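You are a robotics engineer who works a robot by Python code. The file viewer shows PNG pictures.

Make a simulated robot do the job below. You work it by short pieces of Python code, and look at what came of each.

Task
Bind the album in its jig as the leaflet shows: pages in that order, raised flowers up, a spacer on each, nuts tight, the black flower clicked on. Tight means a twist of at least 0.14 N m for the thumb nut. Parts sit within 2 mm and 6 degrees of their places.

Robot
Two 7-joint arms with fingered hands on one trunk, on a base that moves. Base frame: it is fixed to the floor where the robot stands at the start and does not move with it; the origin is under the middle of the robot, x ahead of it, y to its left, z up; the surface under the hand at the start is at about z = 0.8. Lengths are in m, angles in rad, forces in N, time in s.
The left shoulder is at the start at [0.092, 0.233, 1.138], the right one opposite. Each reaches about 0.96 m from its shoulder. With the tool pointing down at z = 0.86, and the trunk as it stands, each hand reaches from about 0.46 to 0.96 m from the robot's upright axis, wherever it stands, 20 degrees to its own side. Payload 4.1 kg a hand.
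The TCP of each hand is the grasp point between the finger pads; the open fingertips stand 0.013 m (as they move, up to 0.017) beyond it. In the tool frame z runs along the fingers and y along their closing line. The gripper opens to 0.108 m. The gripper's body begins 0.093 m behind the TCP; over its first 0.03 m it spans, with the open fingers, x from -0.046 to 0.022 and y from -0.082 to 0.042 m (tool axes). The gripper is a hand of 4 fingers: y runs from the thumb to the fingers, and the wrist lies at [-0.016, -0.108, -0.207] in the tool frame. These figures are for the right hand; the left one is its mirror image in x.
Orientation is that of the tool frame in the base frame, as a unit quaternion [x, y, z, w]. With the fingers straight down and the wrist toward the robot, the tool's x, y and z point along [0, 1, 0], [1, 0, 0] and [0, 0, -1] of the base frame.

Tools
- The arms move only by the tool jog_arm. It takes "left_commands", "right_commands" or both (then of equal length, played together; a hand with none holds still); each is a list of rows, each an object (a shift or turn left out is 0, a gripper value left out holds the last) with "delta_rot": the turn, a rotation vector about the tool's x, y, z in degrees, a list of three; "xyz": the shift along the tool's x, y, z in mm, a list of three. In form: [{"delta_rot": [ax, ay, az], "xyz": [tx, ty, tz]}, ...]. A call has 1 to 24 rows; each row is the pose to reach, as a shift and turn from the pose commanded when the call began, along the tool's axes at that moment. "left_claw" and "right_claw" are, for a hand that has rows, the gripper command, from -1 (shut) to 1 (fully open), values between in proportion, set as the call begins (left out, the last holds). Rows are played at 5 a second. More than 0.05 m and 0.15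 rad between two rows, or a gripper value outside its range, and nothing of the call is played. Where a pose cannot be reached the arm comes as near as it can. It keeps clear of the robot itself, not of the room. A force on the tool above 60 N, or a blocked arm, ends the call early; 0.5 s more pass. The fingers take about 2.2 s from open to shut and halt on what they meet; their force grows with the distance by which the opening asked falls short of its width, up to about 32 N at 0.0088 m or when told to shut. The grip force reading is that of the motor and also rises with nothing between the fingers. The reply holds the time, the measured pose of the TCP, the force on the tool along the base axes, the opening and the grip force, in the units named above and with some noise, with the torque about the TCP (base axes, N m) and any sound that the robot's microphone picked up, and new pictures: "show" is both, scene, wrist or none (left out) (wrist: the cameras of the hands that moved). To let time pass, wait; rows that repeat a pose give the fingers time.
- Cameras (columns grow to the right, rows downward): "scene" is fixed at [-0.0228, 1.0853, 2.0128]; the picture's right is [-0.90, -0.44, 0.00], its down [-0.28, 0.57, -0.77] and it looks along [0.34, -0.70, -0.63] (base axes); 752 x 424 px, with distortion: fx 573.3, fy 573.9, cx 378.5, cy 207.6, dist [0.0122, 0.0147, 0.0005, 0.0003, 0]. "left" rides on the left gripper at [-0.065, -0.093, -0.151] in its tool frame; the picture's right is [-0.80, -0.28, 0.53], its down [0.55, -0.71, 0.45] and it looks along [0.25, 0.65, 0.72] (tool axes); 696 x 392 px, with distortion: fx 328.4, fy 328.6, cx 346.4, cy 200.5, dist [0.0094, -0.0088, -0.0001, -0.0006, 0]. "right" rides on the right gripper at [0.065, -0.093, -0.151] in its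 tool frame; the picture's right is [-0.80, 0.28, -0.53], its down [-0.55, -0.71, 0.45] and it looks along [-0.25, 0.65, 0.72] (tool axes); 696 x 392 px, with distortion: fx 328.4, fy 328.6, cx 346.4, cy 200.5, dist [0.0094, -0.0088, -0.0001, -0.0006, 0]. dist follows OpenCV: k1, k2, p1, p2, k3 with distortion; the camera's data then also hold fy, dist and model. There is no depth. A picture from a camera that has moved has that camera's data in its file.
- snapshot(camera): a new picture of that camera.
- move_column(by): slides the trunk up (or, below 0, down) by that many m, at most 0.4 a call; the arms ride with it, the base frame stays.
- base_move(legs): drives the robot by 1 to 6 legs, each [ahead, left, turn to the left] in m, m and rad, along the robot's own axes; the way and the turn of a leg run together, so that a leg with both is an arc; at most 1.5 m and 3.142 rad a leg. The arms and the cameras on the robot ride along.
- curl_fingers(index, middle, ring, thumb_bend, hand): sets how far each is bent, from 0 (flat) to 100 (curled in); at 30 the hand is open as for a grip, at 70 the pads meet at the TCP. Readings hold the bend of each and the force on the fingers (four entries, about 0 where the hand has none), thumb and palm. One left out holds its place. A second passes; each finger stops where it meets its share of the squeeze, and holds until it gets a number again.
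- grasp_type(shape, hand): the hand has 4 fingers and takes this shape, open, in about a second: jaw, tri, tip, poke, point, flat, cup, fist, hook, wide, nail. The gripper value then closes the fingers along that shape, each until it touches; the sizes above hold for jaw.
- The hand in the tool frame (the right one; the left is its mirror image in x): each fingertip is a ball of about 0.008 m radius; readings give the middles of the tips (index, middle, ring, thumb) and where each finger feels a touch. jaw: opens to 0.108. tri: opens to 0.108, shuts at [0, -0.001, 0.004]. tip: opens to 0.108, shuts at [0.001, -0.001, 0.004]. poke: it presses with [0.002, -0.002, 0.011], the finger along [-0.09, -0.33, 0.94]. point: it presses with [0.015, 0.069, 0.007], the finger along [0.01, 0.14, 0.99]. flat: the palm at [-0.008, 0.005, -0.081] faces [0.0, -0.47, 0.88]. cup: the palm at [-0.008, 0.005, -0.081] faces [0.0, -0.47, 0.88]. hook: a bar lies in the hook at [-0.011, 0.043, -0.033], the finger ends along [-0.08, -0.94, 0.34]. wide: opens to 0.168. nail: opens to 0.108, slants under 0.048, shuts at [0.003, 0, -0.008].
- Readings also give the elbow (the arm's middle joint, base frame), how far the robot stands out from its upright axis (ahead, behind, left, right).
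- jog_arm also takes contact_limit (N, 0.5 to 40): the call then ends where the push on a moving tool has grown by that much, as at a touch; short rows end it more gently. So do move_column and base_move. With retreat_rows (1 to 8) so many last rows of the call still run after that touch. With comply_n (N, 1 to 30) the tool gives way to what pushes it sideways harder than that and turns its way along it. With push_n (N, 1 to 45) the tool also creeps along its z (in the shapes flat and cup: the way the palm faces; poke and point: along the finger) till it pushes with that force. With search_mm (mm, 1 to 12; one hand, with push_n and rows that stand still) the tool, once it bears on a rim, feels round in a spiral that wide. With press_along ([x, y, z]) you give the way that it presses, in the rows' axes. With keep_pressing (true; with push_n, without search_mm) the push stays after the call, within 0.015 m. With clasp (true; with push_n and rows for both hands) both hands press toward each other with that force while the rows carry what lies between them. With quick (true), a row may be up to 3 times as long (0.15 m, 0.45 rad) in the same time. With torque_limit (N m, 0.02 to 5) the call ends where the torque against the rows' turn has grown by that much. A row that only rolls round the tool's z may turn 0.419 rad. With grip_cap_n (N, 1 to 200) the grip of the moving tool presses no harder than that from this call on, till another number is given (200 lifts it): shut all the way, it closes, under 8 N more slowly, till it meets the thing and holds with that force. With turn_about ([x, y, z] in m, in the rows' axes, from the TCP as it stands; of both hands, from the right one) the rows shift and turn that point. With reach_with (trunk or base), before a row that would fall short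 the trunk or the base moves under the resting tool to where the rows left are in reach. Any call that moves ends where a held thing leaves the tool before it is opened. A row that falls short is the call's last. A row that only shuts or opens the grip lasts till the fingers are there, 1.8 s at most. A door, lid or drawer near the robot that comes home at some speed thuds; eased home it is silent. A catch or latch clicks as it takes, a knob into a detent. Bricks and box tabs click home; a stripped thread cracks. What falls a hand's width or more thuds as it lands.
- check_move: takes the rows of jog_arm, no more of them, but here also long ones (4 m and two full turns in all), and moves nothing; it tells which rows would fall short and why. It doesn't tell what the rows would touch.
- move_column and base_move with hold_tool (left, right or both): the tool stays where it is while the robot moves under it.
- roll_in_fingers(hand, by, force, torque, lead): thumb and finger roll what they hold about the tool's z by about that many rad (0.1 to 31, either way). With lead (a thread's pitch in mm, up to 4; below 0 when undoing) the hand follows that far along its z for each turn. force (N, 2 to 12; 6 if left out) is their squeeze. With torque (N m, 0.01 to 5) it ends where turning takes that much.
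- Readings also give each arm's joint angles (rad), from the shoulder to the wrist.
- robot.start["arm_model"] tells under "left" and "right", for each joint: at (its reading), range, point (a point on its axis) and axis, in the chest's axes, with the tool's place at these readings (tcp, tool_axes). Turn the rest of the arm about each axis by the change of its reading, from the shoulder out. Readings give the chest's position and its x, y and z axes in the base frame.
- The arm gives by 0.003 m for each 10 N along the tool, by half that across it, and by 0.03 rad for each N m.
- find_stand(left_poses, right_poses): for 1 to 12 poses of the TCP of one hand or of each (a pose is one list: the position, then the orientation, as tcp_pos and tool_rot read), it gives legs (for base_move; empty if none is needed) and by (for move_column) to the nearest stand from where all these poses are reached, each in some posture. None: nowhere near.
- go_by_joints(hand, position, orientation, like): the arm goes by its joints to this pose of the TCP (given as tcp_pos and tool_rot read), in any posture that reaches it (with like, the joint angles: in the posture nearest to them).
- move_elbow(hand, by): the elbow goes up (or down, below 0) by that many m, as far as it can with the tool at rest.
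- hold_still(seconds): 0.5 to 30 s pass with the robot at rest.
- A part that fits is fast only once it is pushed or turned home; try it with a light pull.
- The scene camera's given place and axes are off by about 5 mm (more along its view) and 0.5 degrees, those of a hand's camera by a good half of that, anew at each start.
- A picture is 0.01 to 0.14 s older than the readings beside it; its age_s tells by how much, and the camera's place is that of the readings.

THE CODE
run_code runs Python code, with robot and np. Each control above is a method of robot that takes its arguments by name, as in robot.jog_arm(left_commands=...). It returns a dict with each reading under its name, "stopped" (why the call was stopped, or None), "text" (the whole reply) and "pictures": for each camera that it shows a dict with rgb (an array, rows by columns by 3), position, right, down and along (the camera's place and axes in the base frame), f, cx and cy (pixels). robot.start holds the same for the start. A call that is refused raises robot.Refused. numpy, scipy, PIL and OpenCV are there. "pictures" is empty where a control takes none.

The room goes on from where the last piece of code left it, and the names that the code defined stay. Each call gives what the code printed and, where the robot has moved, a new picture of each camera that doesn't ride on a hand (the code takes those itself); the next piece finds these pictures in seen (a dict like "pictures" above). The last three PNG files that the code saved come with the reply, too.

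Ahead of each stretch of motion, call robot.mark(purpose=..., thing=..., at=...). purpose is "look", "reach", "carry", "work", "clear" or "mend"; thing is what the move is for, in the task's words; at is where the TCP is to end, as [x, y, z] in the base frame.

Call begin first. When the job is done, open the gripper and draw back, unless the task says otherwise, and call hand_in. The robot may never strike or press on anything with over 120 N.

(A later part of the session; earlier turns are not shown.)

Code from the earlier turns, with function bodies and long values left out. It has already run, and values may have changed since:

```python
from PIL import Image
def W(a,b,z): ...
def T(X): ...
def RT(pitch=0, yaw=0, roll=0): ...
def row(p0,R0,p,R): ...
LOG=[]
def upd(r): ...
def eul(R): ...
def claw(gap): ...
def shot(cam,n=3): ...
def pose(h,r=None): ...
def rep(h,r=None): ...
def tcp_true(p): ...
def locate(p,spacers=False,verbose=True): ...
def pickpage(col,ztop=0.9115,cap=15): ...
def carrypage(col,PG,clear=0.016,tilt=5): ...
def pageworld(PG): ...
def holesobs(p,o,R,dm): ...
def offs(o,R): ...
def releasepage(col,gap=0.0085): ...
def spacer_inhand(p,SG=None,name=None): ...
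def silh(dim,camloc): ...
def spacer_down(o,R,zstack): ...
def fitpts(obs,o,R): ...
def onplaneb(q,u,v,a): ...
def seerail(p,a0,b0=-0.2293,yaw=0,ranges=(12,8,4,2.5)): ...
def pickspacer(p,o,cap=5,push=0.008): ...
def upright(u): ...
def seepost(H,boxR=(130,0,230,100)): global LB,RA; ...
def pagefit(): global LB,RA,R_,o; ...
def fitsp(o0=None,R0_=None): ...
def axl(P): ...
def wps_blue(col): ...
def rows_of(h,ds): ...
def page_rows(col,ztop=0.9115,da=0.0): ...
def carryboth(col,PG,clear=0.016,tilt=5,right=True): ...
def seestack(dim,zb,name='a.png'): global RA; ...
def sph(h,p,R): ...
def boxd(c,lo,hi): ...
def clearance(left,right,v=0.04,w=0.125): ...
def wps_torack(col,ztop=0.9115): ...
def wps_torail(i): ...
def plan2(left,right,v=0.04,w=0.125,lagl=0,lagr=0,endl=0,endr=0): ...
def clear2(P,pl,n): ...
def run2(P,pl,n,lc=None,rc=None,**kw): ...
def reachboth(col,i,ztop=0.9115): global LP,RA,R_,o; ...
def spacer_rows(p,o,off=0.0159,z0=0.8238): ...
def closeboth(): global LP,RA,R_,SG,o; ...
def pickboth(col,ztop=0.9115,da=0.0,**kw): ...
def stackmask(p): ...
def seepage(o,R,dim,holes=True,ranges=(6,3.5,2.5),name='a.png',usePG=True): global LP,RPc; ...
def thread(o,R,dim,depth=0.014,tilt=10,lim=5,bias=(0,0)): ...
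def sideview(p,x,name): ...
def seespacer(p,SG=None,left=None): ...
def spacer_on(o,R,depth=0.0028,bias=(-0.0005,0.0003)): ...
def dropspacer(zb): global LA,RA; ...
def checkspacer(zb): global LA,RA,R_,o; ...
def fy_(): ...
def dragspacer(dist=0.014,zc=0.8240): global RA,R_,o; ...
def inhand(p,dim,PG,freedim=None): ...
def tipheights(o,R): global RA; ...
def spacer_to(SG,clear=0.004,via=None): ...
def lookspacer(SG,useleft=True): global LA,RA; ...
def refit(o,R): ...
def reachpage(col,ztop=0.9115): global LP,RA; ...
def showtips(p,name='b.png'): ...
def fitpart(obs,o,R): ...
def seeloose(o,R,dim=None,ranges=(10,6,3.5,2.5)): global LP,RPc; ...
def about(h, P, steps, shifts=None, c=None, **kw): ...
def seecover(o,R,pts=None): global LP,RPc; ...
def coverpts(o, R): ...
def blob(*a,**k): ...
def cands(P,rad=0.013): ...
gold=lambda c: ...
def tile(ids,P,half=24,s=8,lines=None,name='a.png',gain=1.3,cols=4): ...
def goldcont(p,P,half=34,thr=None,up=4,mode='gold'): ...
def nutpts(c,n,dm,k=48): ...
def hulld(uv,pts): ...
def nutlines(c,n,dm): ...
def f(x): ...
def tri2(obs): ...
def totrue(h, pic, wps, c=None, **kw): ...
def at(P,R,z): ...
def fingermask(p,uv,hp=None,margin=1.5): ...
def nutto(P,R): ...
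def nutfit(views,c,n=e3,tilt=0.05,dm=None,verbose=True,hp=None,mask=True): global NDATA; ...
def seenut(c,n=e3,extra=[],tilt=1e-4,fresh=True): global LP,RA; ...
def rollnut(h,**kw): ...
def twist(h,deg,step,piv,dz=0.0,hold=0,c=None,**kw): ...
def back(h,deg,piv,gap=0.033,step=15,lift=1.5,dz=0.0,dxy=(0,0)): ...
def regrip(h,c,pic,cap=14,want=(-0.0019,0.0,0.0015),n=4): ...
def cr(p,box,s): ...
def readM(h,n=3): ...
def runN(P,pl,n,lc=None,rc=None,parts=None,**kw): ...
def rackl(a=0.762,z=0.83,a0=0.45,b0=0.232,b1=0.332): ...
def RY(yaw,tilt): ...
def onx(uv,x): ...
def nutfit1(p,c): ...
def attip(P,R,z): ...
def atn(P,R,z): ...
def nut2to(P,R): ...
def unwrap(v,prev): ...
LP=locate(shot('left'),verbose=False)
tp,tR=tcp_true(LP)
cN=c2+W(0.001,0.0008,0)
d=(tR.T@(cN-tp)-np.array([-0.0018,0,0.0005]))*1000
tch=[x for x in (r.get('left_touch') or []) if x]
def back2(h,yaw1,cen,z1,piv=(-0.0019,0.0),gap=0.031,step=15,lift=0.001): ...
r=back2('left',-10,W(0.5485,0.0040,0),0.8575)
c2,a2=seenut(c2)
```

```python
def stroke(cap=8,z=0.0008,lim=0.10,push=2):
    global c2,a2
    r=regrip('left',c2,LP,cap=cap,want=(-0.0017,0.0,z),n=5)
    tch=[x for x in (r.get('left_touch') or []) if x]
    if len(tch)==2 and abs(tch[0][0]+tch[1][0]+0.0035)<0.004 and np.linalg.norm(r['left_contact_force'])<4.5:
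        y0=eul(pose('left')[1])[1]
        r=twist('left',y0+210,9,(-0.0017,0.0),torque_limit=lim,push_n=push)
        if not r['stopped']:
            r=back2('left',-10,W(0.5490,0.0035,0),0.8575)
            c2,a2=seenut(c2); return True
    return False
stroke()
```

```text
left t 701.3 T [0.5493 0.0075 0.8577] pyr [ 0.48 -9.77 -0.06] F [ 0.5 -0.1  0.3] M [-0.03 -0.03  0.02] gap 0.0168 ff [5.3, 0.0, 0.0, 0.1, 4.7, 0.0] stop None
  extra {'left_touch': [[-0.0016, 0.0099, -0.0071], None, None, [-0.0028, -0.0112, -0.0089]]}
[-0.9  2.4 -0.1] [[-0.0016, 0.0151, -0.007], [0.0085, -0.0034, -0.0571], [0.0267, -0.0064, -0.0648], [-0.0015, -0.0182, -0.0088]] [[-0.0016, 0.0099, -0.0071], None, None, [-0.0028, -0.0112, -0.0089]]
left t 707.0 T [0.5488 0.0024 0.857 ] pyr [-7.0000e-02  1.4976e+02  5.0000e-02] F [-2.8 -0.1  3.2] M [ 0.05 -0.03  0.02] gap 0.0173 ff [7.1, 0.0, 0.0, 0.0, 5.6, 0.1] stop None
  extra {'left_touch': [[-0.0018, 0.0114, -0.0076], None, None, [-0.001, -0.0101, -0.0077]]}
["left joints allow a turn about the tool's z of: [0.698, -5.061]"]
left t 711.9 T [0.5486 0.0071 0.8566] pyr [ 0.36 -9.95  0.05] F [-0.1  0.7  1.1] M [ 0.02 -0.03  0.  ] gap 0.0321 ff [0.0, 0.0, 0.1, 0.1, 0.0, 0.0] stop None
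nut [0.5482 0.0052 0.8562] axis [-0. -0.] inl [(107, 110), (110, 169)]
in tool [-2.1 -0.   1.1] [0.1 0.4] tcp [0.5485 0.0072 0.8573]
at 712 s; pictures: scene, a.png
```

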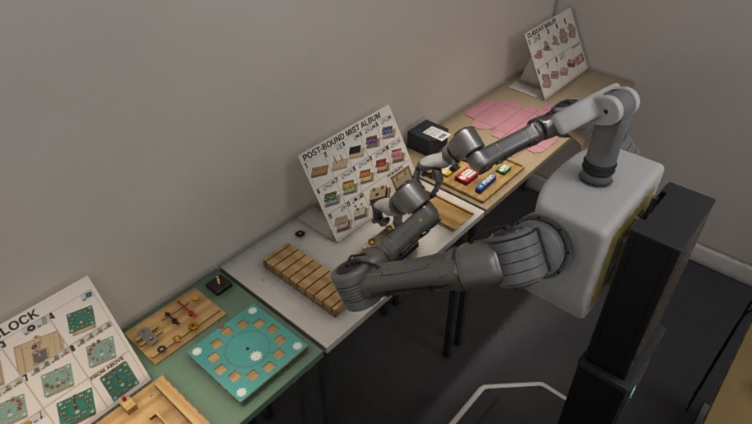

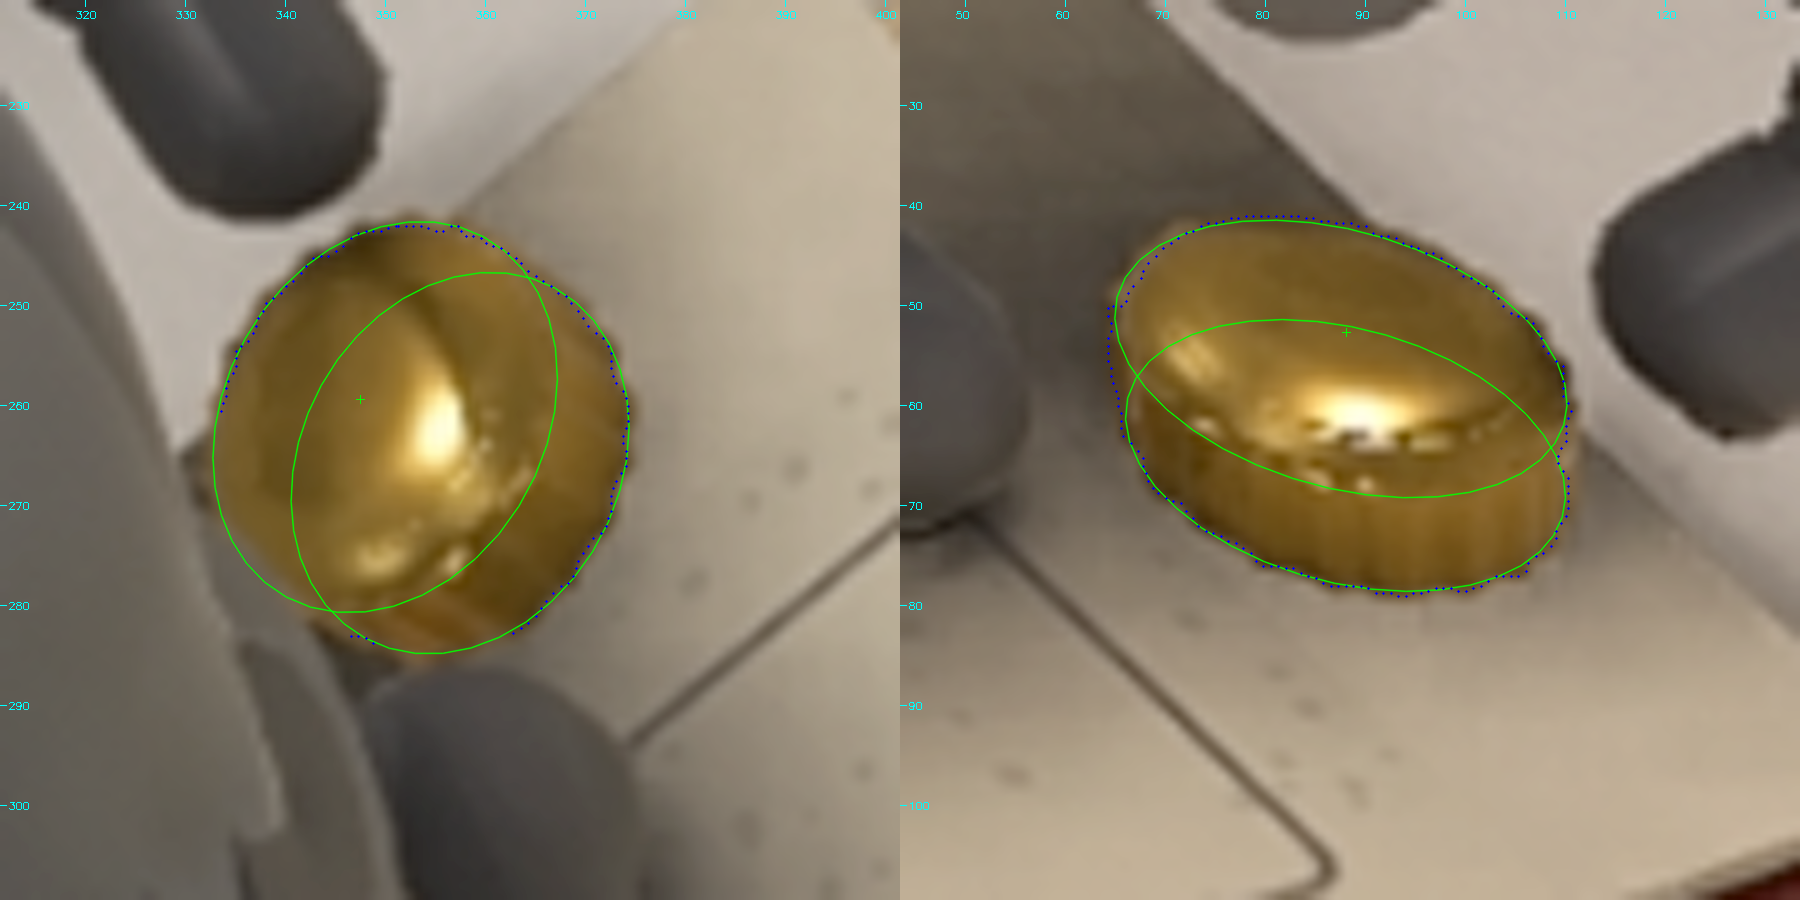

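```python
stroke(cap=13,z=0.0012,lim=0.11,push=2.5)
```

```text
left t 714.2 T [0.5494 0.0079 0.8566] pyr [ 0.34 -9.93  0.15] F [-0.5  0.4 -0.1] M [-0.03 -0.05 -0.01] gap 0.0188 ff [4.2, 0.1, 0.0, 0.1, 4.4, 0.0] stop None
  extra {'left_touch': [[-0.0033, 0.0122, -0.0075], None, None, [-0.0023, -0.0096, -0.0089]]}
[-0.4 -0.  -0.1] [[-0.0022, 0.0173, -0.0078], [0.0092, -0.0037, -0.0624], [0.0272, -0.0055, -0.069], [-0.0007, -0.0168, -0.0091]] [[-0.0033, 0.0122, -0.0075], None, None, [-0.0023, -0.0096, -0.0089]]
left t 719.3 T [0.5515 0.0036 0.8561] pyr [-4.000e-02 -1.703e+02  3.300e-01] F [0.4 0.9 1.5] M [ 0.   -0.05  0.02] gap 0.0188 ff [10.7, 0.0, 0.0, 0.1, 10.7, 0.1] stop stopped in row 19 (left hand): the torque grew by the amount asked; the commanded pose is now the measured one
  extra {'left_touch': [[-0.0015, 0.0108, -0.0091], None, None, [-0.001, -0.0094, -0.0086]], 'stopped in row 19 (left hand)': 'the torque grew by the amount asked; the commanded pose is now the measured one'}
["left joints allow a turn about the tool's z of: [1.222, -4.538]", 'stopped in row 19 (left hand): the torque grew by the amount asked; the commanded pose is now the measured one']
at 719 s; pictures: scene
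```

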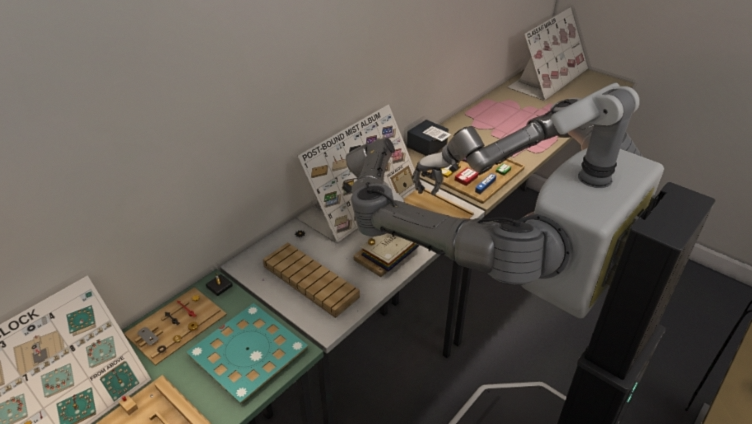

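```python
r=twist('left',42,3,(-0.0013,0.0005),dz=-0.3,hold=2,c=-1,grip_cap_n=18,torque_limit=0.22)
print(r['left_fingertips'],r['left_moment'])
LP=locate(shot('left'),verbose=False); RA=locate(shot('right'),verbose=False)
print(T(tcp_true(LP)[0]).round(4))
Image.fromarray(np.hstack([cr(LP,(280,180,460,360),5),cr(RA,(0,0,180,180),5)])).save('a.png')
```

```text
left t 723.0 T [0.5497 0.003  0.856 ] pyr [ -0.39 147.73   0.27] F [ 1.9 -1.8  1. ] M [-0.01 -0.07  0.02] gap 0.0167 ff [14.1, 0.1, 0.0, 0.1, 17.3, 0.1] stop None
  extra {'left_touch': [[-0.0021, 0.0108, -0.0085], None, None, [0.0002, -0.01, -0.0062]]}
["left joints allow a turn about the tool's z of: [0.524, -2.269]"]
[[-0.0032, 0.0147, -0.0081], [0.0094, -0.0021, -0.0629], [0.0272, -0.0052, -0.07], [-0.0007, -0.0148, -0.009]] [-0.03, -0.06, 0.02]
[0.547  0.0039 0.8573]
at 723 s; pictures: scene, a.png
```

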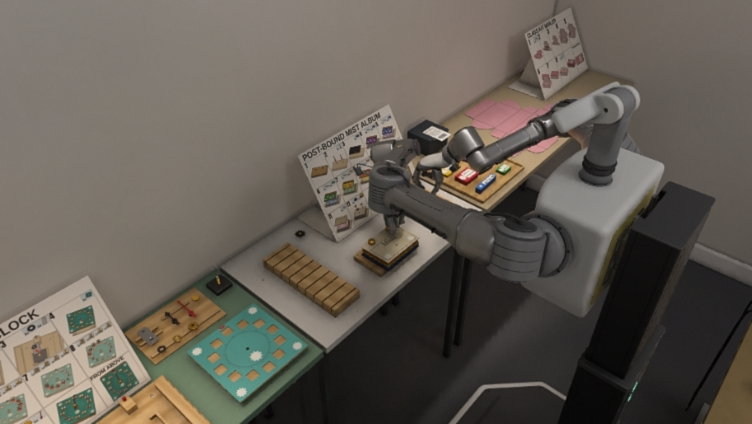

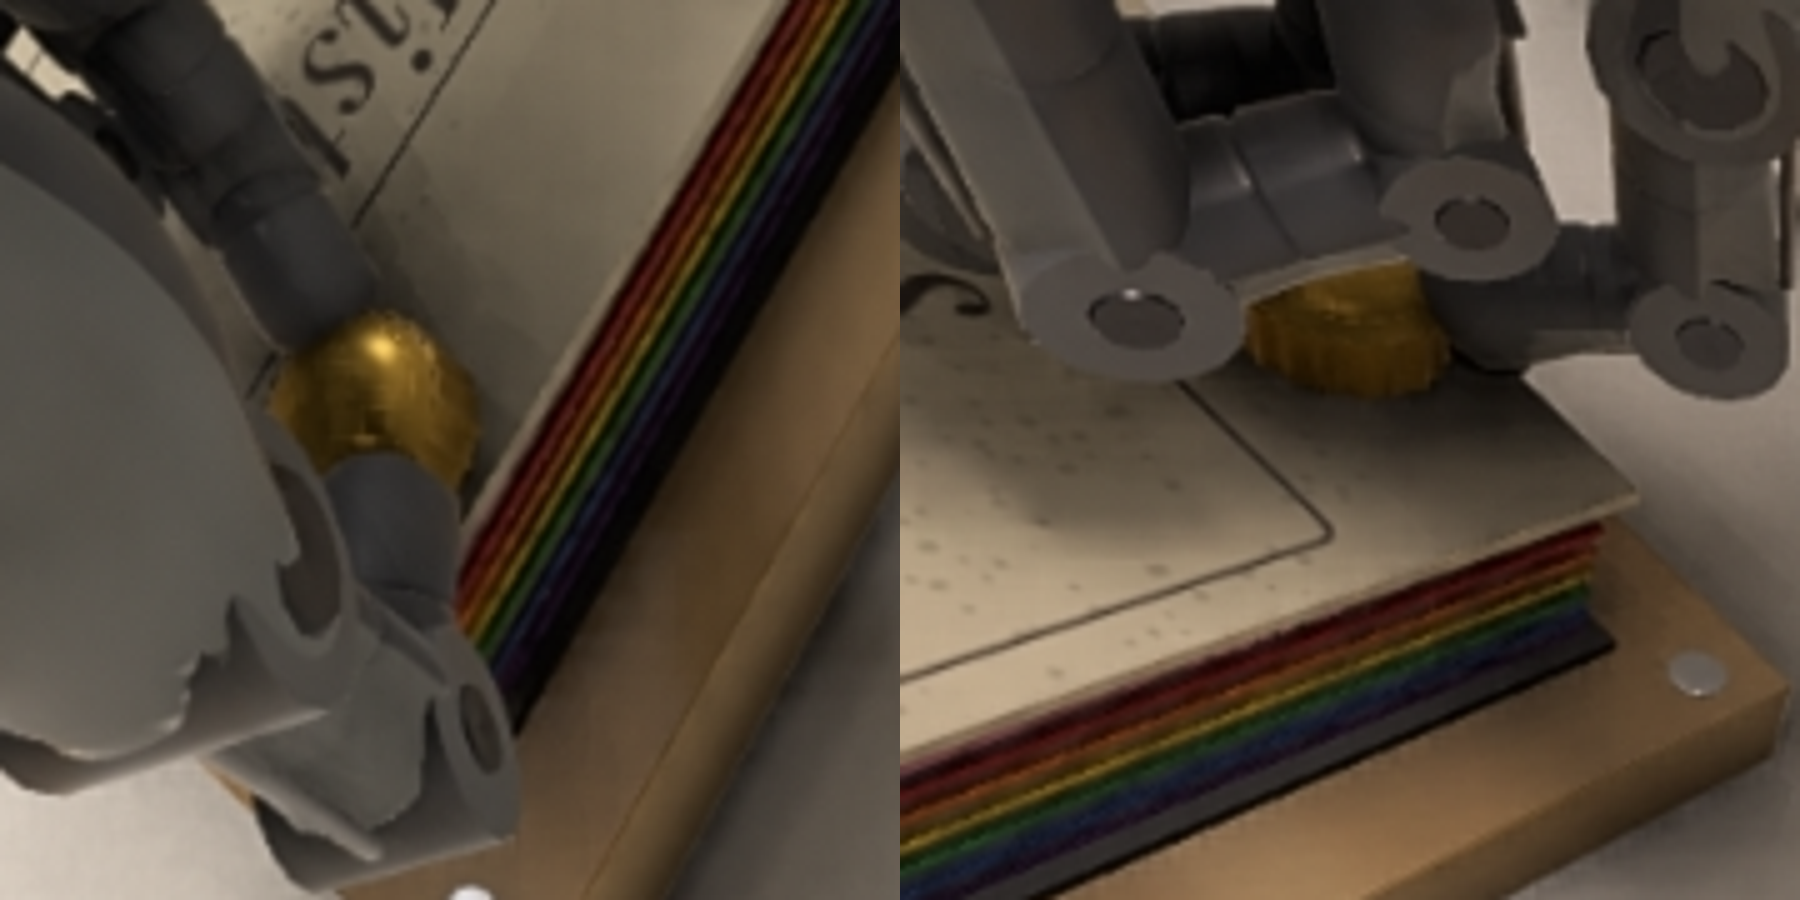

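```python
r=back2('left',-10,W(0.5490,0.0035,0),0.8578)
c2,a2=seenut(c2)
```

```text
left t 727.8 T [0.5482 0.0058 0.8587] pyr [ -0.04 -10.02   0.03] F [-0.3 -0.4 -0.4] M [-0.01 -0.    0.  ] gap 0.0316 ff [0.0, 0.0, 0.1, 0.0, 0.0, 0.0] stop None
nut [0.5481 0.0053 0.8559] axis [-0. -0.] inl [(97, 100), (142, 178)]
in tool [-1.2 -0.1  3. ] [ 0. -0.] tcp [0.5484 0.0065 0.8589]
at 728 s; pictures: scene, a.png
```

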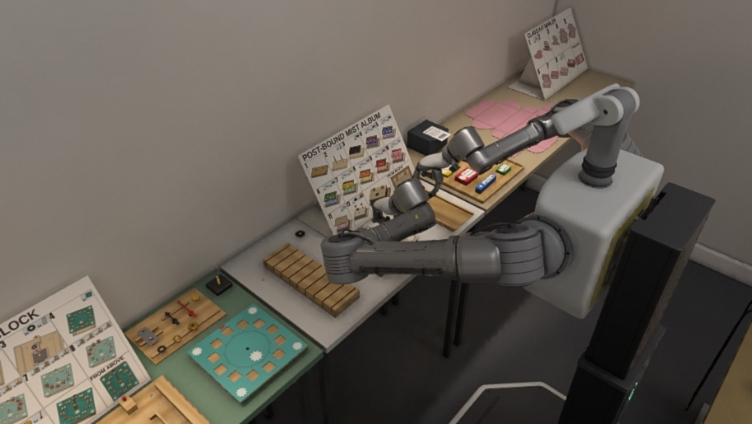

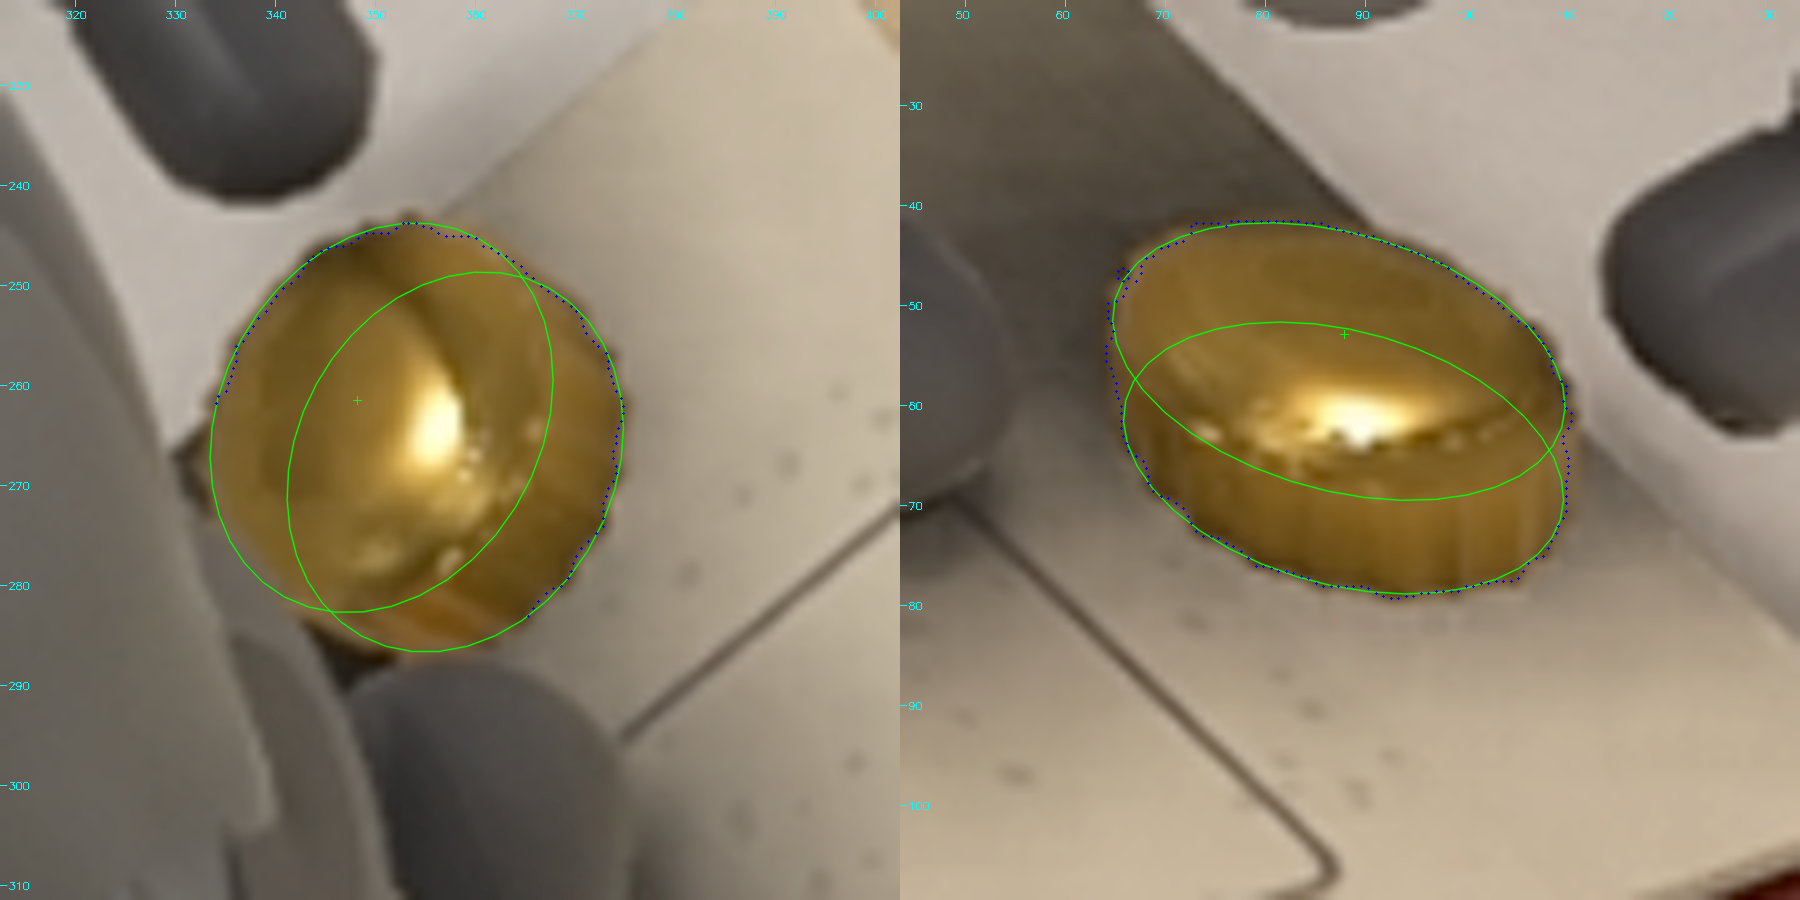

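```python
r=regrip('left',c2,LP,cap=13,want=(-0.0017,0.0,0.0014),n=5)
tch=[x for x in (r.get('left_touch') or []) if x]
if len(tch)==2 and abs(tch[0][0]+tch[1][0]+0.0035)<0.004 and np.linalg.norm(r['left_contact_force'])<4.5:
    r=twist('left',200,8.5,(-0.0017,0.0),dz=0.6,torque_limit=0.14)
    print(r['left_fingertips'])
```

```text
left t 729.2 T [0.5491 0.0052 0.8575] pyr [ -0.15 -10.23   0.19] F [ 0.9 -0.   0.2] M [ 0.03 -0.01  0.01] gap 0.0167 ff [5.8, 0.0, 0.0, 0.1, 3.9, 0.0] stop None
  extra {'left_touch': [[-0.0007, 0.0108, -0.0069], None, None, [0.0009, -0.0114, -0.0086]]}
[ 0.5 -0.1  1.6] [[-0.0026, 0.0149, -0.0071], [0.0095, -0.0033, -0.0559], [0.027, -0.0076, -0.0636], [-0.0011, -0.0167, -0.009]] [[-0.0007, 0.0108, -0.0069], None, None, [0.0009, -0.0114, -0.0086]]
left t 732.0 T [0.5482 0.0051 0.8575] pyr [ 1.700e-01 -7.178e+01  7.000e-02] F [-2.9 -0.5  1.4] M [-0.01 -0.08  0.01] gap 0.017 ff [11.0, 0.1, 0.1, 0.1, 13.1, 0.0] stop stopped in row 8 (left hand): the torque grew by the amount asked; the commanded pose is now the measured one
  extra {'left_touch': [[0.0, 0.0096, -0.0063], None, None, [0.0005, -0.0113, -0.0047]], 'stopped in row 8 (left hand)': 'the torque grew by the amount asked; the commanded pose is now the measured one'}
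["left joints allow a turn about the tool's z of: [0.0, -2.793]", 'stopped in row 8 (left hand): the torque grew by the amount asked; the commanded pose is now the measured one']
[[-0.0026, 0.0146, -0.0082], [0.0092, -0.0027, -0.0632], [0.027, -0.0046, -0.0707], [-0.0009, -0.0155, -0.0084]]
at 732 s; pictures: scene
```

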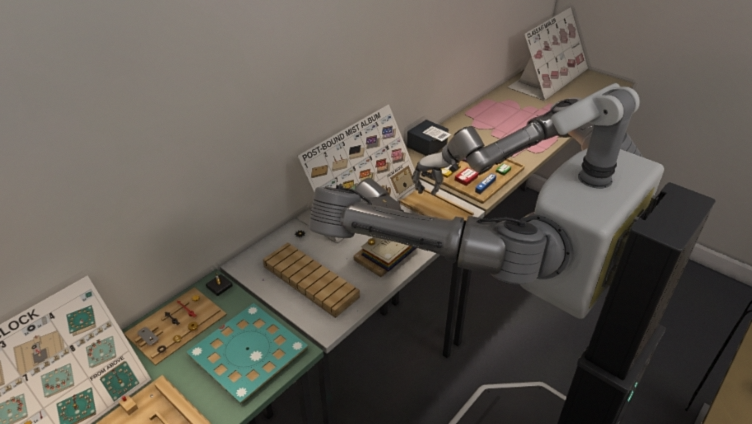

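```python
for l in LOG[-14:]:
    if 'left_tcp_pos' in l: p,R=pose('left',l); print(l['t'],eul(R)[1],l['left_joint angles'],T(l['left_elbow']).round(3))
print(np.round(robot.start['arm_model']['left']['range'],2).tolist())
for deg in (10,30,60):
    print(deg,robot.check_move(left_commands=[{'delta_rot':[0,0,deg*(i+1)/8]} for i in range(8)])['text'].split('\n')[0][:300])
c2,a2=seenut(c2)
```

```text
670.8 -45.48 [0.93, 0.667, -1.208, 1.916, 0.688, -1.03, 0.691] [0.328 0.403 1.06 ]
671.9 -45.51 [0.929, 0.661, -1.21, 1.925, 0.681, -1.042, 0.698] [0.33  0.401 1.057]
683.7 -45.36 [0.925, 0.66, -1.206, 1.922, 0.675, -1.033, 0.698] [0.328 0.404 1.057]
688.9 149.36 [1.347, 0.171, -1.314, 1.03, 1.719, -1.969, -2.519] [0.4   0.185 1.145]
693.4 -9.81 [0.834, 0.504, -1.154, 1.929, 0.339, -1.473, 1.267] [0.315 0.356 1.009]
701.3 -9.81 [0.838, 0.501, -1.152, 1.922, 0.34, -1.471, 1.264] [0.316 0.358 1.011]
707.0 149.87 [1.344, 0.171, -1.304, 1.023, 1.714, -1.969, -2.525] [0.401 0.18  1.144]
711.9 -9.8 [0.937, 0.562, -1.278, 1.936, 0.396, -1.417, 1.386] [0.339 0.37  1.043]
714.2 -9.96 [0.939, 0.56, -1.278, 1.936, 0.398, -1.417, 1.382] [0.335 0.368 1.044]
719.3 -170.23 [1.321, 0.297, -1.257, 1.045, 1.948, -1.714, -1.983] [0.403 0.233 1.146]
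723.0 147.76 [1.442, 0.187, -1.503, 1.031, 1.88, -1.845, -2.583] [0.406 0.177 1.176]
727.8 -10.12 [1.134, 0.63, -1.503, 1.957, 0.485, -1.304, 1.583] [0.37  0.369 1.11 ]
729.2 -10.22 [1.134, 0.627, -1.504, 1.951, 0.485, -1.306, 1.58] [0.367 0.37  1.112]
732.0 -71.82 [1.473, 0.742, -1.868, 1.838, 1.138, -0.344, 0.408] [0.388 0.378 1.24 ]
[[-1.15, 2.97], [-0.4, 2.57], [-2.57, 2.57], [0.03, 2.51], [-2.86, 2.86], [-2.01, 2.01], [-3.0, 3.0]]
10 every row is in reach
30 every row is in reach
60 every row is in reach
nut [0.5489 0.0058 0.8558] axis [-0. -0.] inl [(39, 55), (88, 95)]
in tool [ 2.2 -1.   1.2] [0.1 0.2] tcp [0.5471 0.0041 0.857 ]
at 732 s; pictures: scene, a.png
```

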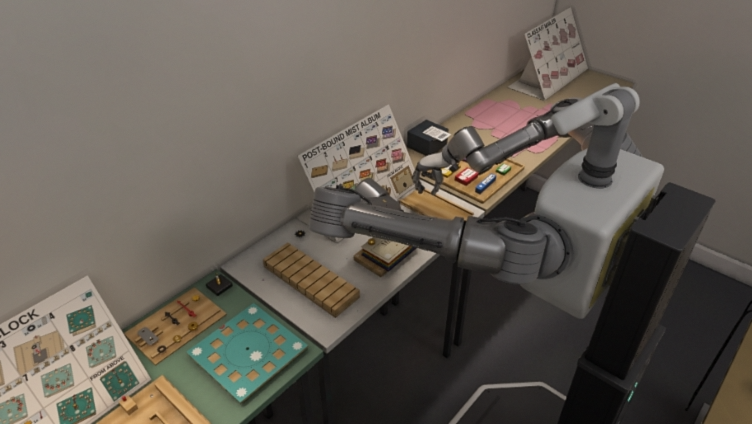

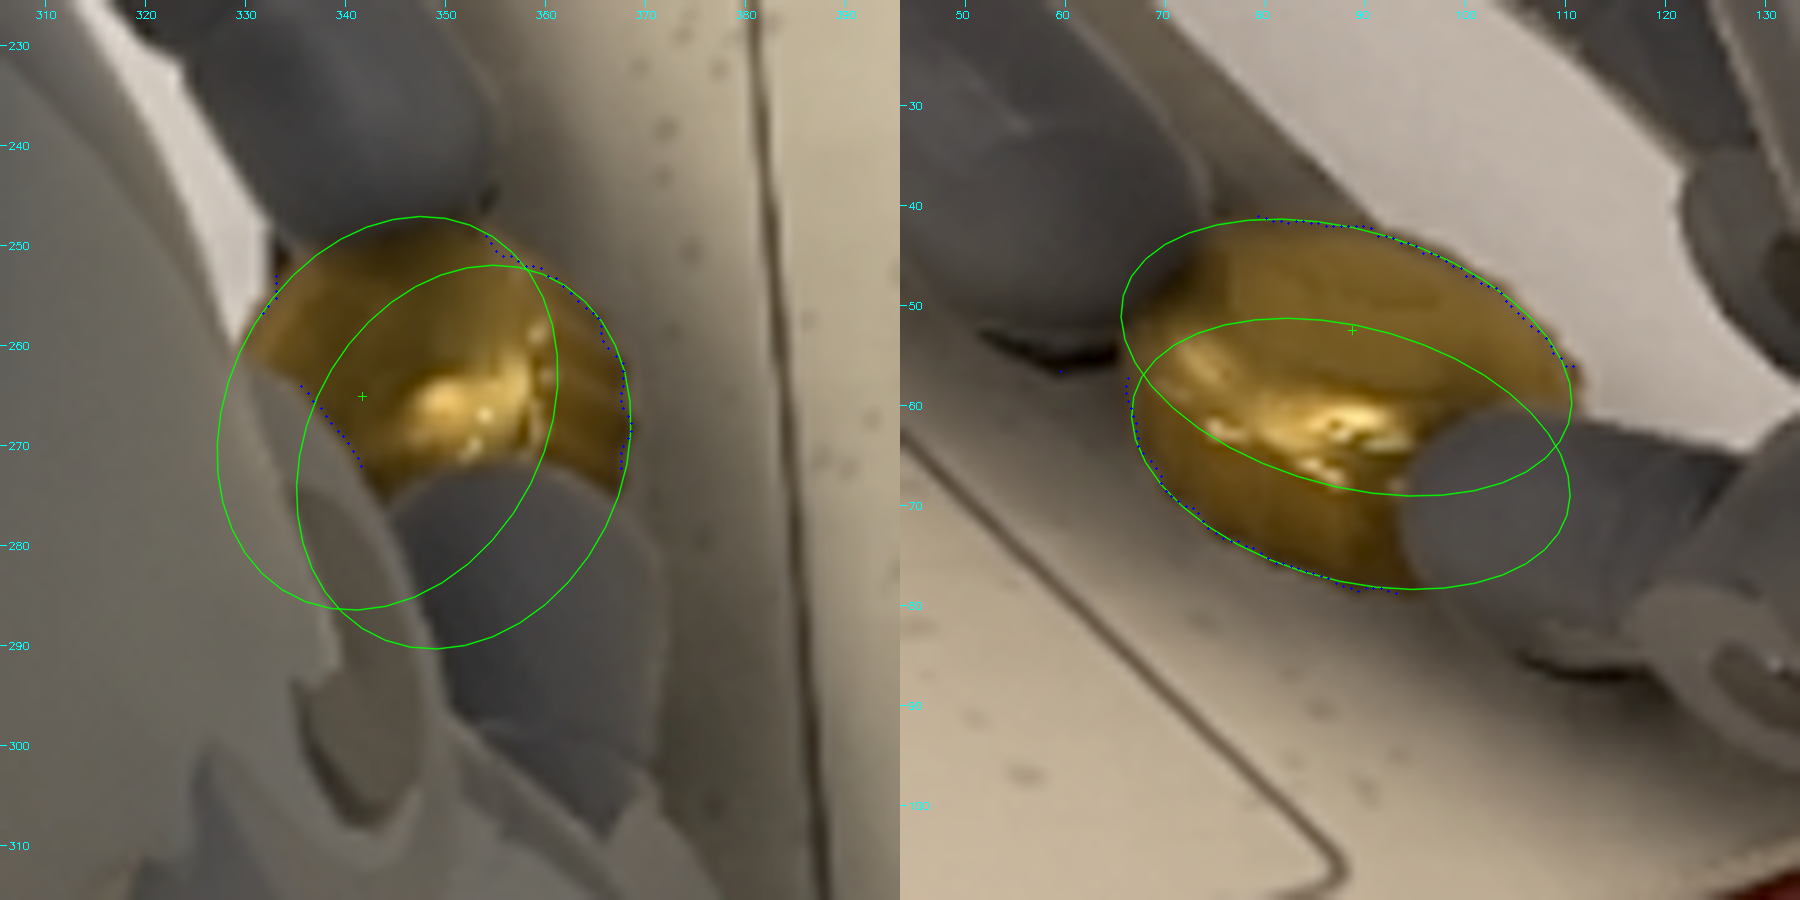

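```python
r=upd(robot.jog_arm(left_commands=[{'xyz':[0.8,0,-0.3]},{'xyz':[2.5,-0.5,-1.0]},{'xyz':[3.3,-0.7,-1.2]}],left_claw=claw(0.032))); rep('left')
r=upd(robot.move_elbow(hand='left',by=-0.17)); rep('left'); print(r['left_joint angles'],T(r['left_elbow']).round(3),[l for l in r['text'].split('\n') if 'allow' in l])
c2,a2=seenut(c2)
```

```text
left t 734.1 T [0.5521 0.0067 0.8587] pyr [ 2.100e-01 -7.175e+01 -2.000e-02] F [-0.6  1.   0.2] M [-0.03 -0.02 -0.01] gap 0.0327 ff [0.0, 0.1, 0.0, 0.0, 0.0, 0.0] stop None
left t 735.6 T [0.5504 0.0061 0.8572] pyr [ 1.000e-01 -7.172e+01 -6.000e-02] F [ 0.  -0.5 -0.1] M [-0.03 -0.03  0.04] gap 0.033 ff [0.0, 0.0, 0.0, 0.0, 0.1, 0.0] stop None
[0.965, 0.67, -1.126, 1.827, 1.14, -0.935, 0.012] [0.336 0.4   1.073] []
nut [0.548  0.0052 0.8558] axis [-0. -0.] inl [(80, 114), (125, 159)]
in tool [-1.2 -0.   1.6] [-0.   0.1] tcp [0.5492 0.0056 0.8575]
at 736 s; pictures: scene, a.png
```

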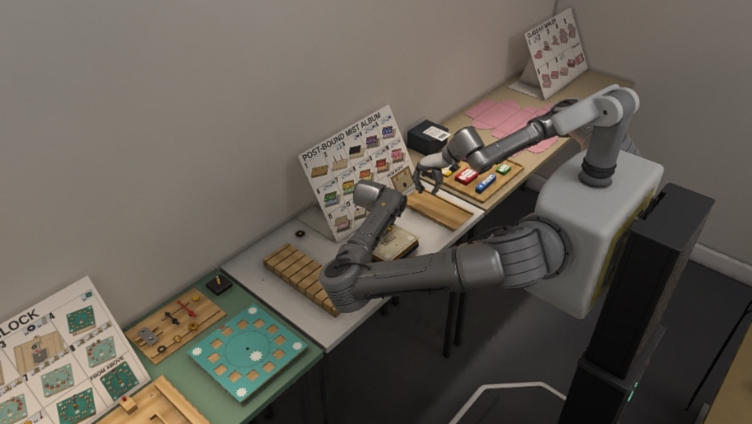

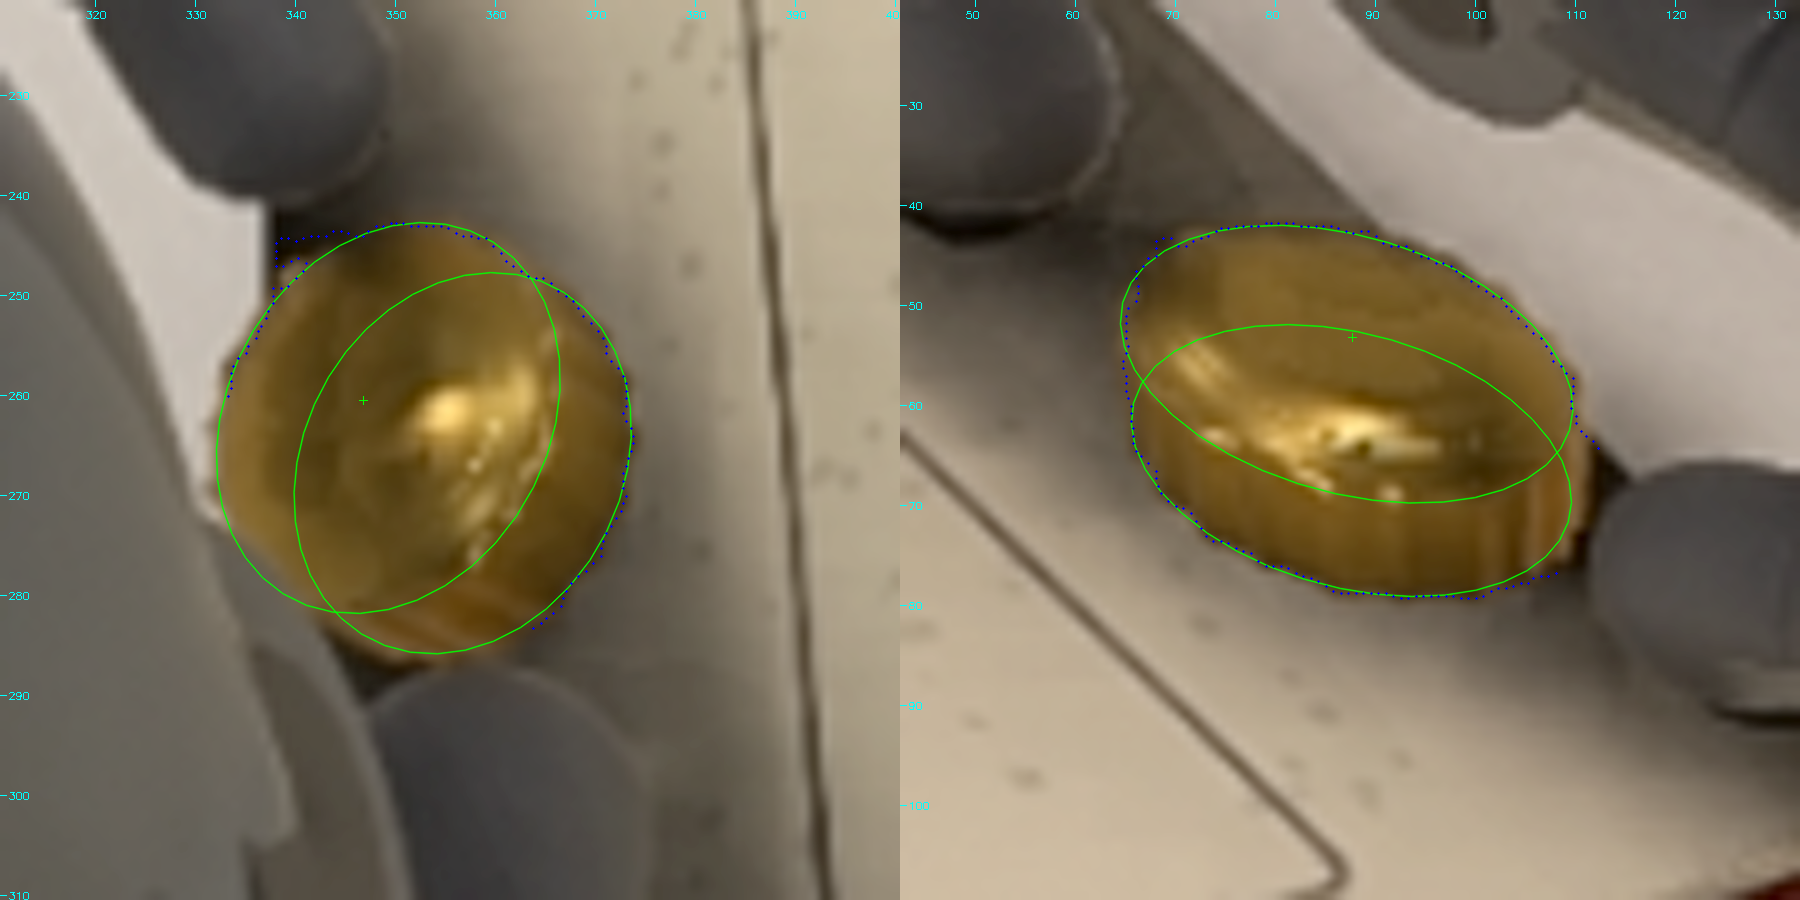

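```python
r=regrip('left',c2,LP,cap=15,want=(-0.0017,0.0,0.0014),n=5)
tch=[x for x in (r.get('left_touch') or []) if x]
if len(tch)==2 and abs(tch[0][0]+tch[1][0]+0.0035)<0.004 and np.linalg.norm(r['left_contact_force'])<4.5:
    r=twist('left',132,6,(-0.0017,0.0),dz=0.4,hold=2,torque_limit=0.2)
    print(r['left_fingertips'],r['left_joint angles'])
```

```text
left t 738.1 T [0.5503 0.0063 0.8571] pyr [ 1.000e-02 -7.179e+01 -3.000e-02] F [ 0.6 -0.7  1.7] M [ 0.02  0.03 -0.07] gap 0.0175 ff [13.3, 0.0, 0.0, 0.0, 12.6, 0.0] stop None
  extra {'left_touch': [[-0.0027, 0.0113, -0.0082], None, None, [-0.0014, -0.0098, -0.0083]]}
[ 0.5 -0.   0.2] [[-0.0022, 0.0159, -0.0077], [0.0092, -0.001, -0.0628], [0.0264, -0.0041, -0.0713], [-0.0003, -0.0149, -0.0102]] [[-0.0027, 0.0113, -0.0082], None, None, [-0.0014, -0.0098, -0.0083]]
left t 743.4 T [0.5501 0.0046 0.8589] pyr [-0.0000e+00  1.5632e+02  7.0000e-02] F [2.7 1.  2.9] M [-0.02 -0.06  0.08] gap 0.0164 ff [11.4, 0.1, 0.1, 0.0, 13.7, 0.1] stop None
  extra {'left_touch': [[-0.0021, 0.0103, -0.0063], None, None, [0.0003, -0.0108, -0.004]]}
["left joints allow a turn about the tool's z of: [0.698, -2.094]"]
[[-0.0023, 0.0153, -0.0087], [0.0092, -0.001, -0.0628], [0.0264, -0.0041, -0.0713], [-0.0012, -0.0158, -0.009]] [1.422, 0.195, -1.447, 0.997, 1.902, -1.85, -2.471]
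at 743 s; pictures: scene
```

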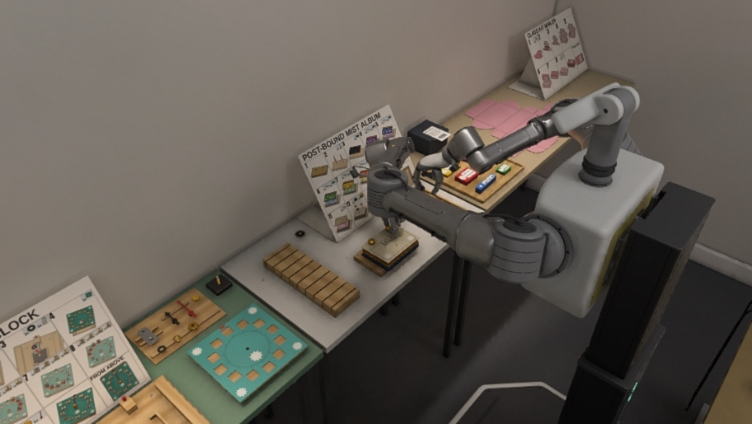

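```python
r=back2('left',-80,W(0.5485,0.0045,0),0.8578); print(r['left_joint angles'],T(r['left_elbow']).round(3))
c2,a2=seenut(c2)
```

```text
left t 746.9 T [0.5491 0.003  0.8571] pyr [ 1.700e-01 -8.002e+01  3.000e-02] F [ 0.4 -0.5  0.3] M [-0.02 -0.04  0.01] gap 0.0324 ff [0.1, 0.0, 0.0, 0.0, 0.1, 0.0] stop None
[1.415, 0.733, -1.728, 1.792, 1.478, -0.447, -0.058] [0.387 0.38  1.225]
nut [0.548  0.0054 0.8557] axis [-0. -0.] inl [(63, 90), (109, 170)]
in tool [ 0.8 -2.2  0.6] [0.1 0.2] tcp [0.5476 0.0031 0.8563]
at 749 s; pictures: scene, a.png
```

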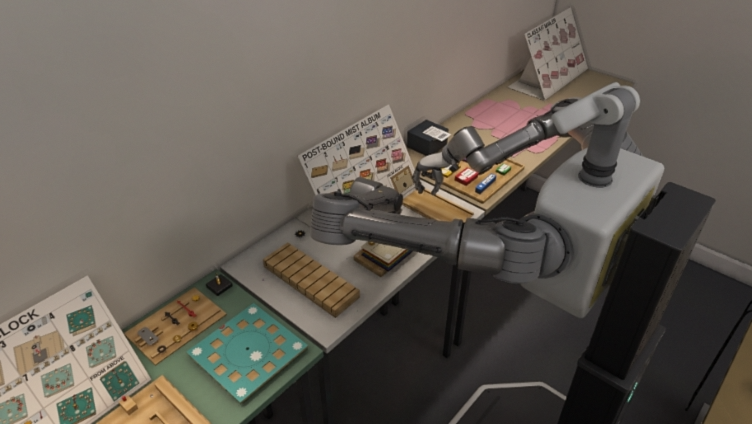

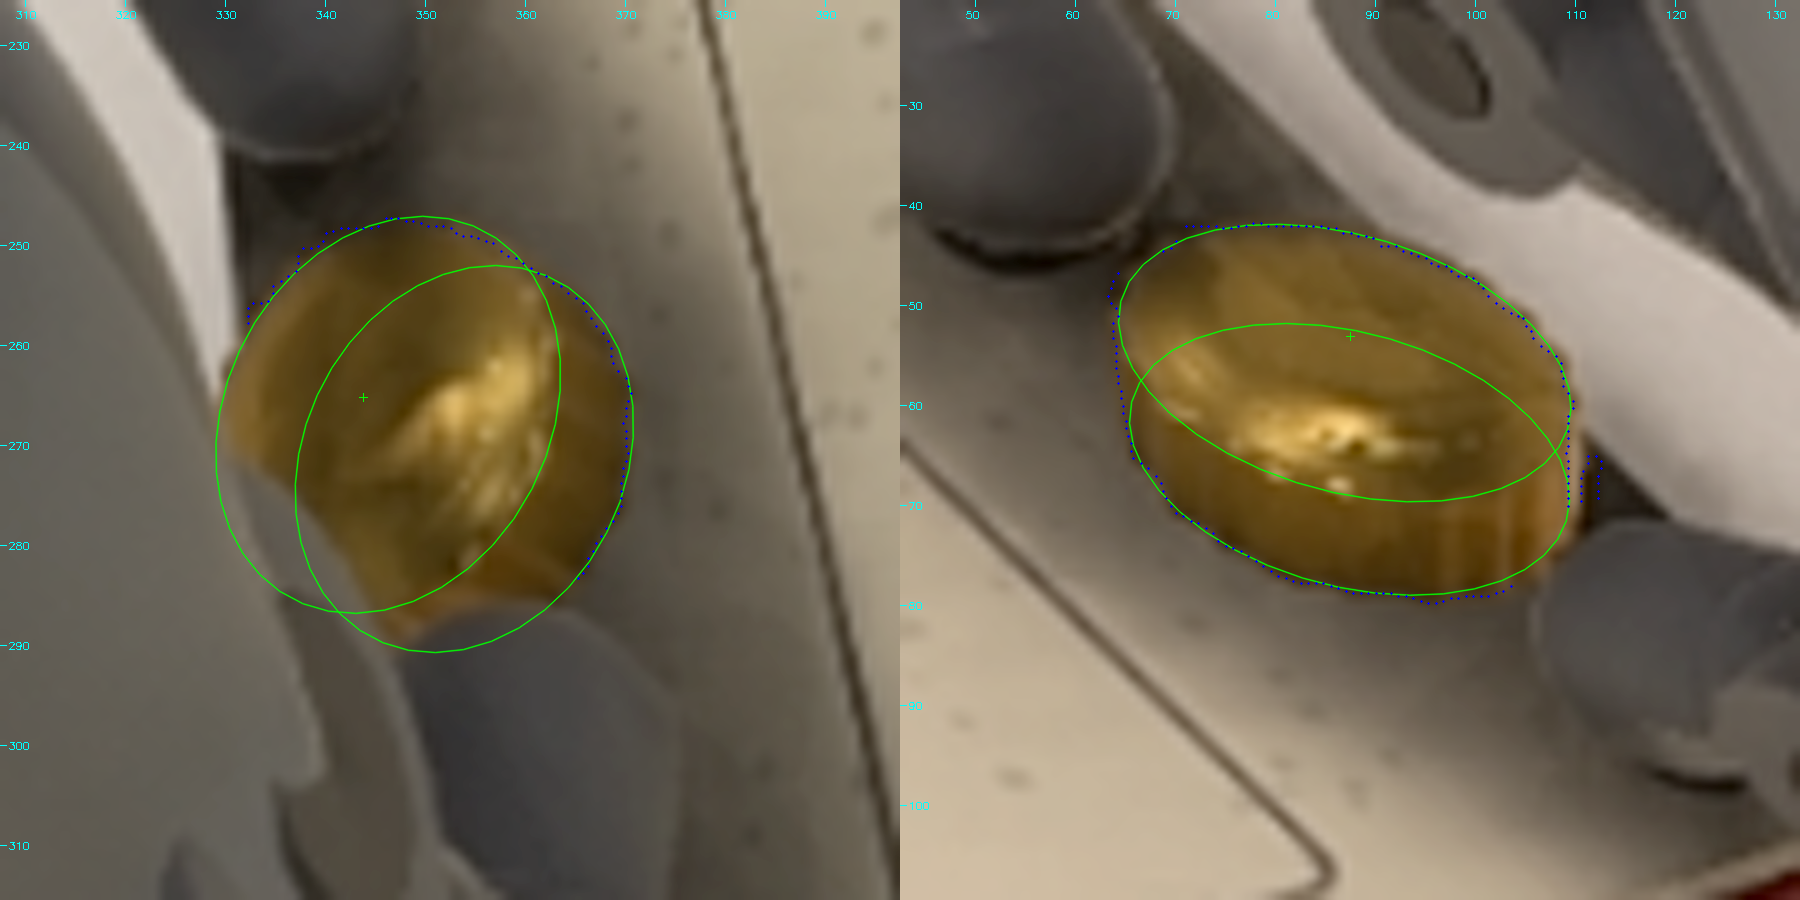

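```python
r=regrip('left',c2,LP,cap=20,want=(-0.0015,0.0,0.0013),n=6)
tch=[x for x in (r.get('left_touch') or []) if x]
if len(tch)==2 and abs(tch[0][0]+tch[1][0]+0.0035)<0.004 and np.linalg.norm(r['left_contact_force'])<5:
    r=twist('left',60,4,(-0.0015,0.0),dz=0.3,hold=2,torque_limit=0.24)
    print(r['left_fingertips'],r['left_joint angles'])
LP=locate(shot('left'),verbose=False); RA=locate(shot('right'),verbose=False)
print(T(tcp_true(LP)[0]).round(4))
Image.fromarray(np.hstack([cr(LP,(280,180,460,360),5),cr(RA,(0,0,180,180),5)])).save('a.png')
```

```text
left t 754.5 T [0.5506 0.0059 0.8582] pyr [ 1.400e-01 -8.006e+01  3.000e-02] F [ 0.7 -0.4  2.7] M [-0.03  0.02  0.04] gap 0.0169 ff [0.9, 0.1, 0.0, 0.0, 1.0, 0.0] stop None
  extra {'left_touch': [[-0.0009, 0.0115, -0.0049], None, None, [-0.002, -0.0113, -0.0073]]}
[ 2.3 -2.2 -0.7] [[-0.0023, 0.0175, -0.0055], [0.0088, -0.0051, -0.0519], [0.0267, -0.0071, -0.0597], [0.0001, -0.0197, -0.0087]] [[-0.0009, 0.0115, -0.0049], None, None, [-0.002, -0.0113, -0.0073]]
left t 758.4 T [0.5501 0.0051 0.8581] pyr [ 2.0000e-02 -1.3979e+02 -2.0000e-02] F [0.3 1.2 3.5] M [ 0.1  -0.05  0.14] gap 0.016 ff [18.2, 0.0, 0.0, 0.1, 19.6, 0.0] stop None
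  extra {'left_touch': [[-0.0021, 0.0111, -0.0074], None, None, [0.002, -0.0098, -0.0044]]}
["left joints allow a turn about the tool's z of: [1.745, -0.873]"]
[[-0.0024, 0.0145, -0.0077], [0.0089, -0.0028, -0.0643], [0.0266, -0.0052, -0.0703], [-0.0003, -0.016, -0.0095]] [1.339, 0.475, -1.374, 1.25, 2.114, -1.323, -1.553]
[0.5501 0.0051 0.8581]
at 758 s; pictures: scene, a.png
```

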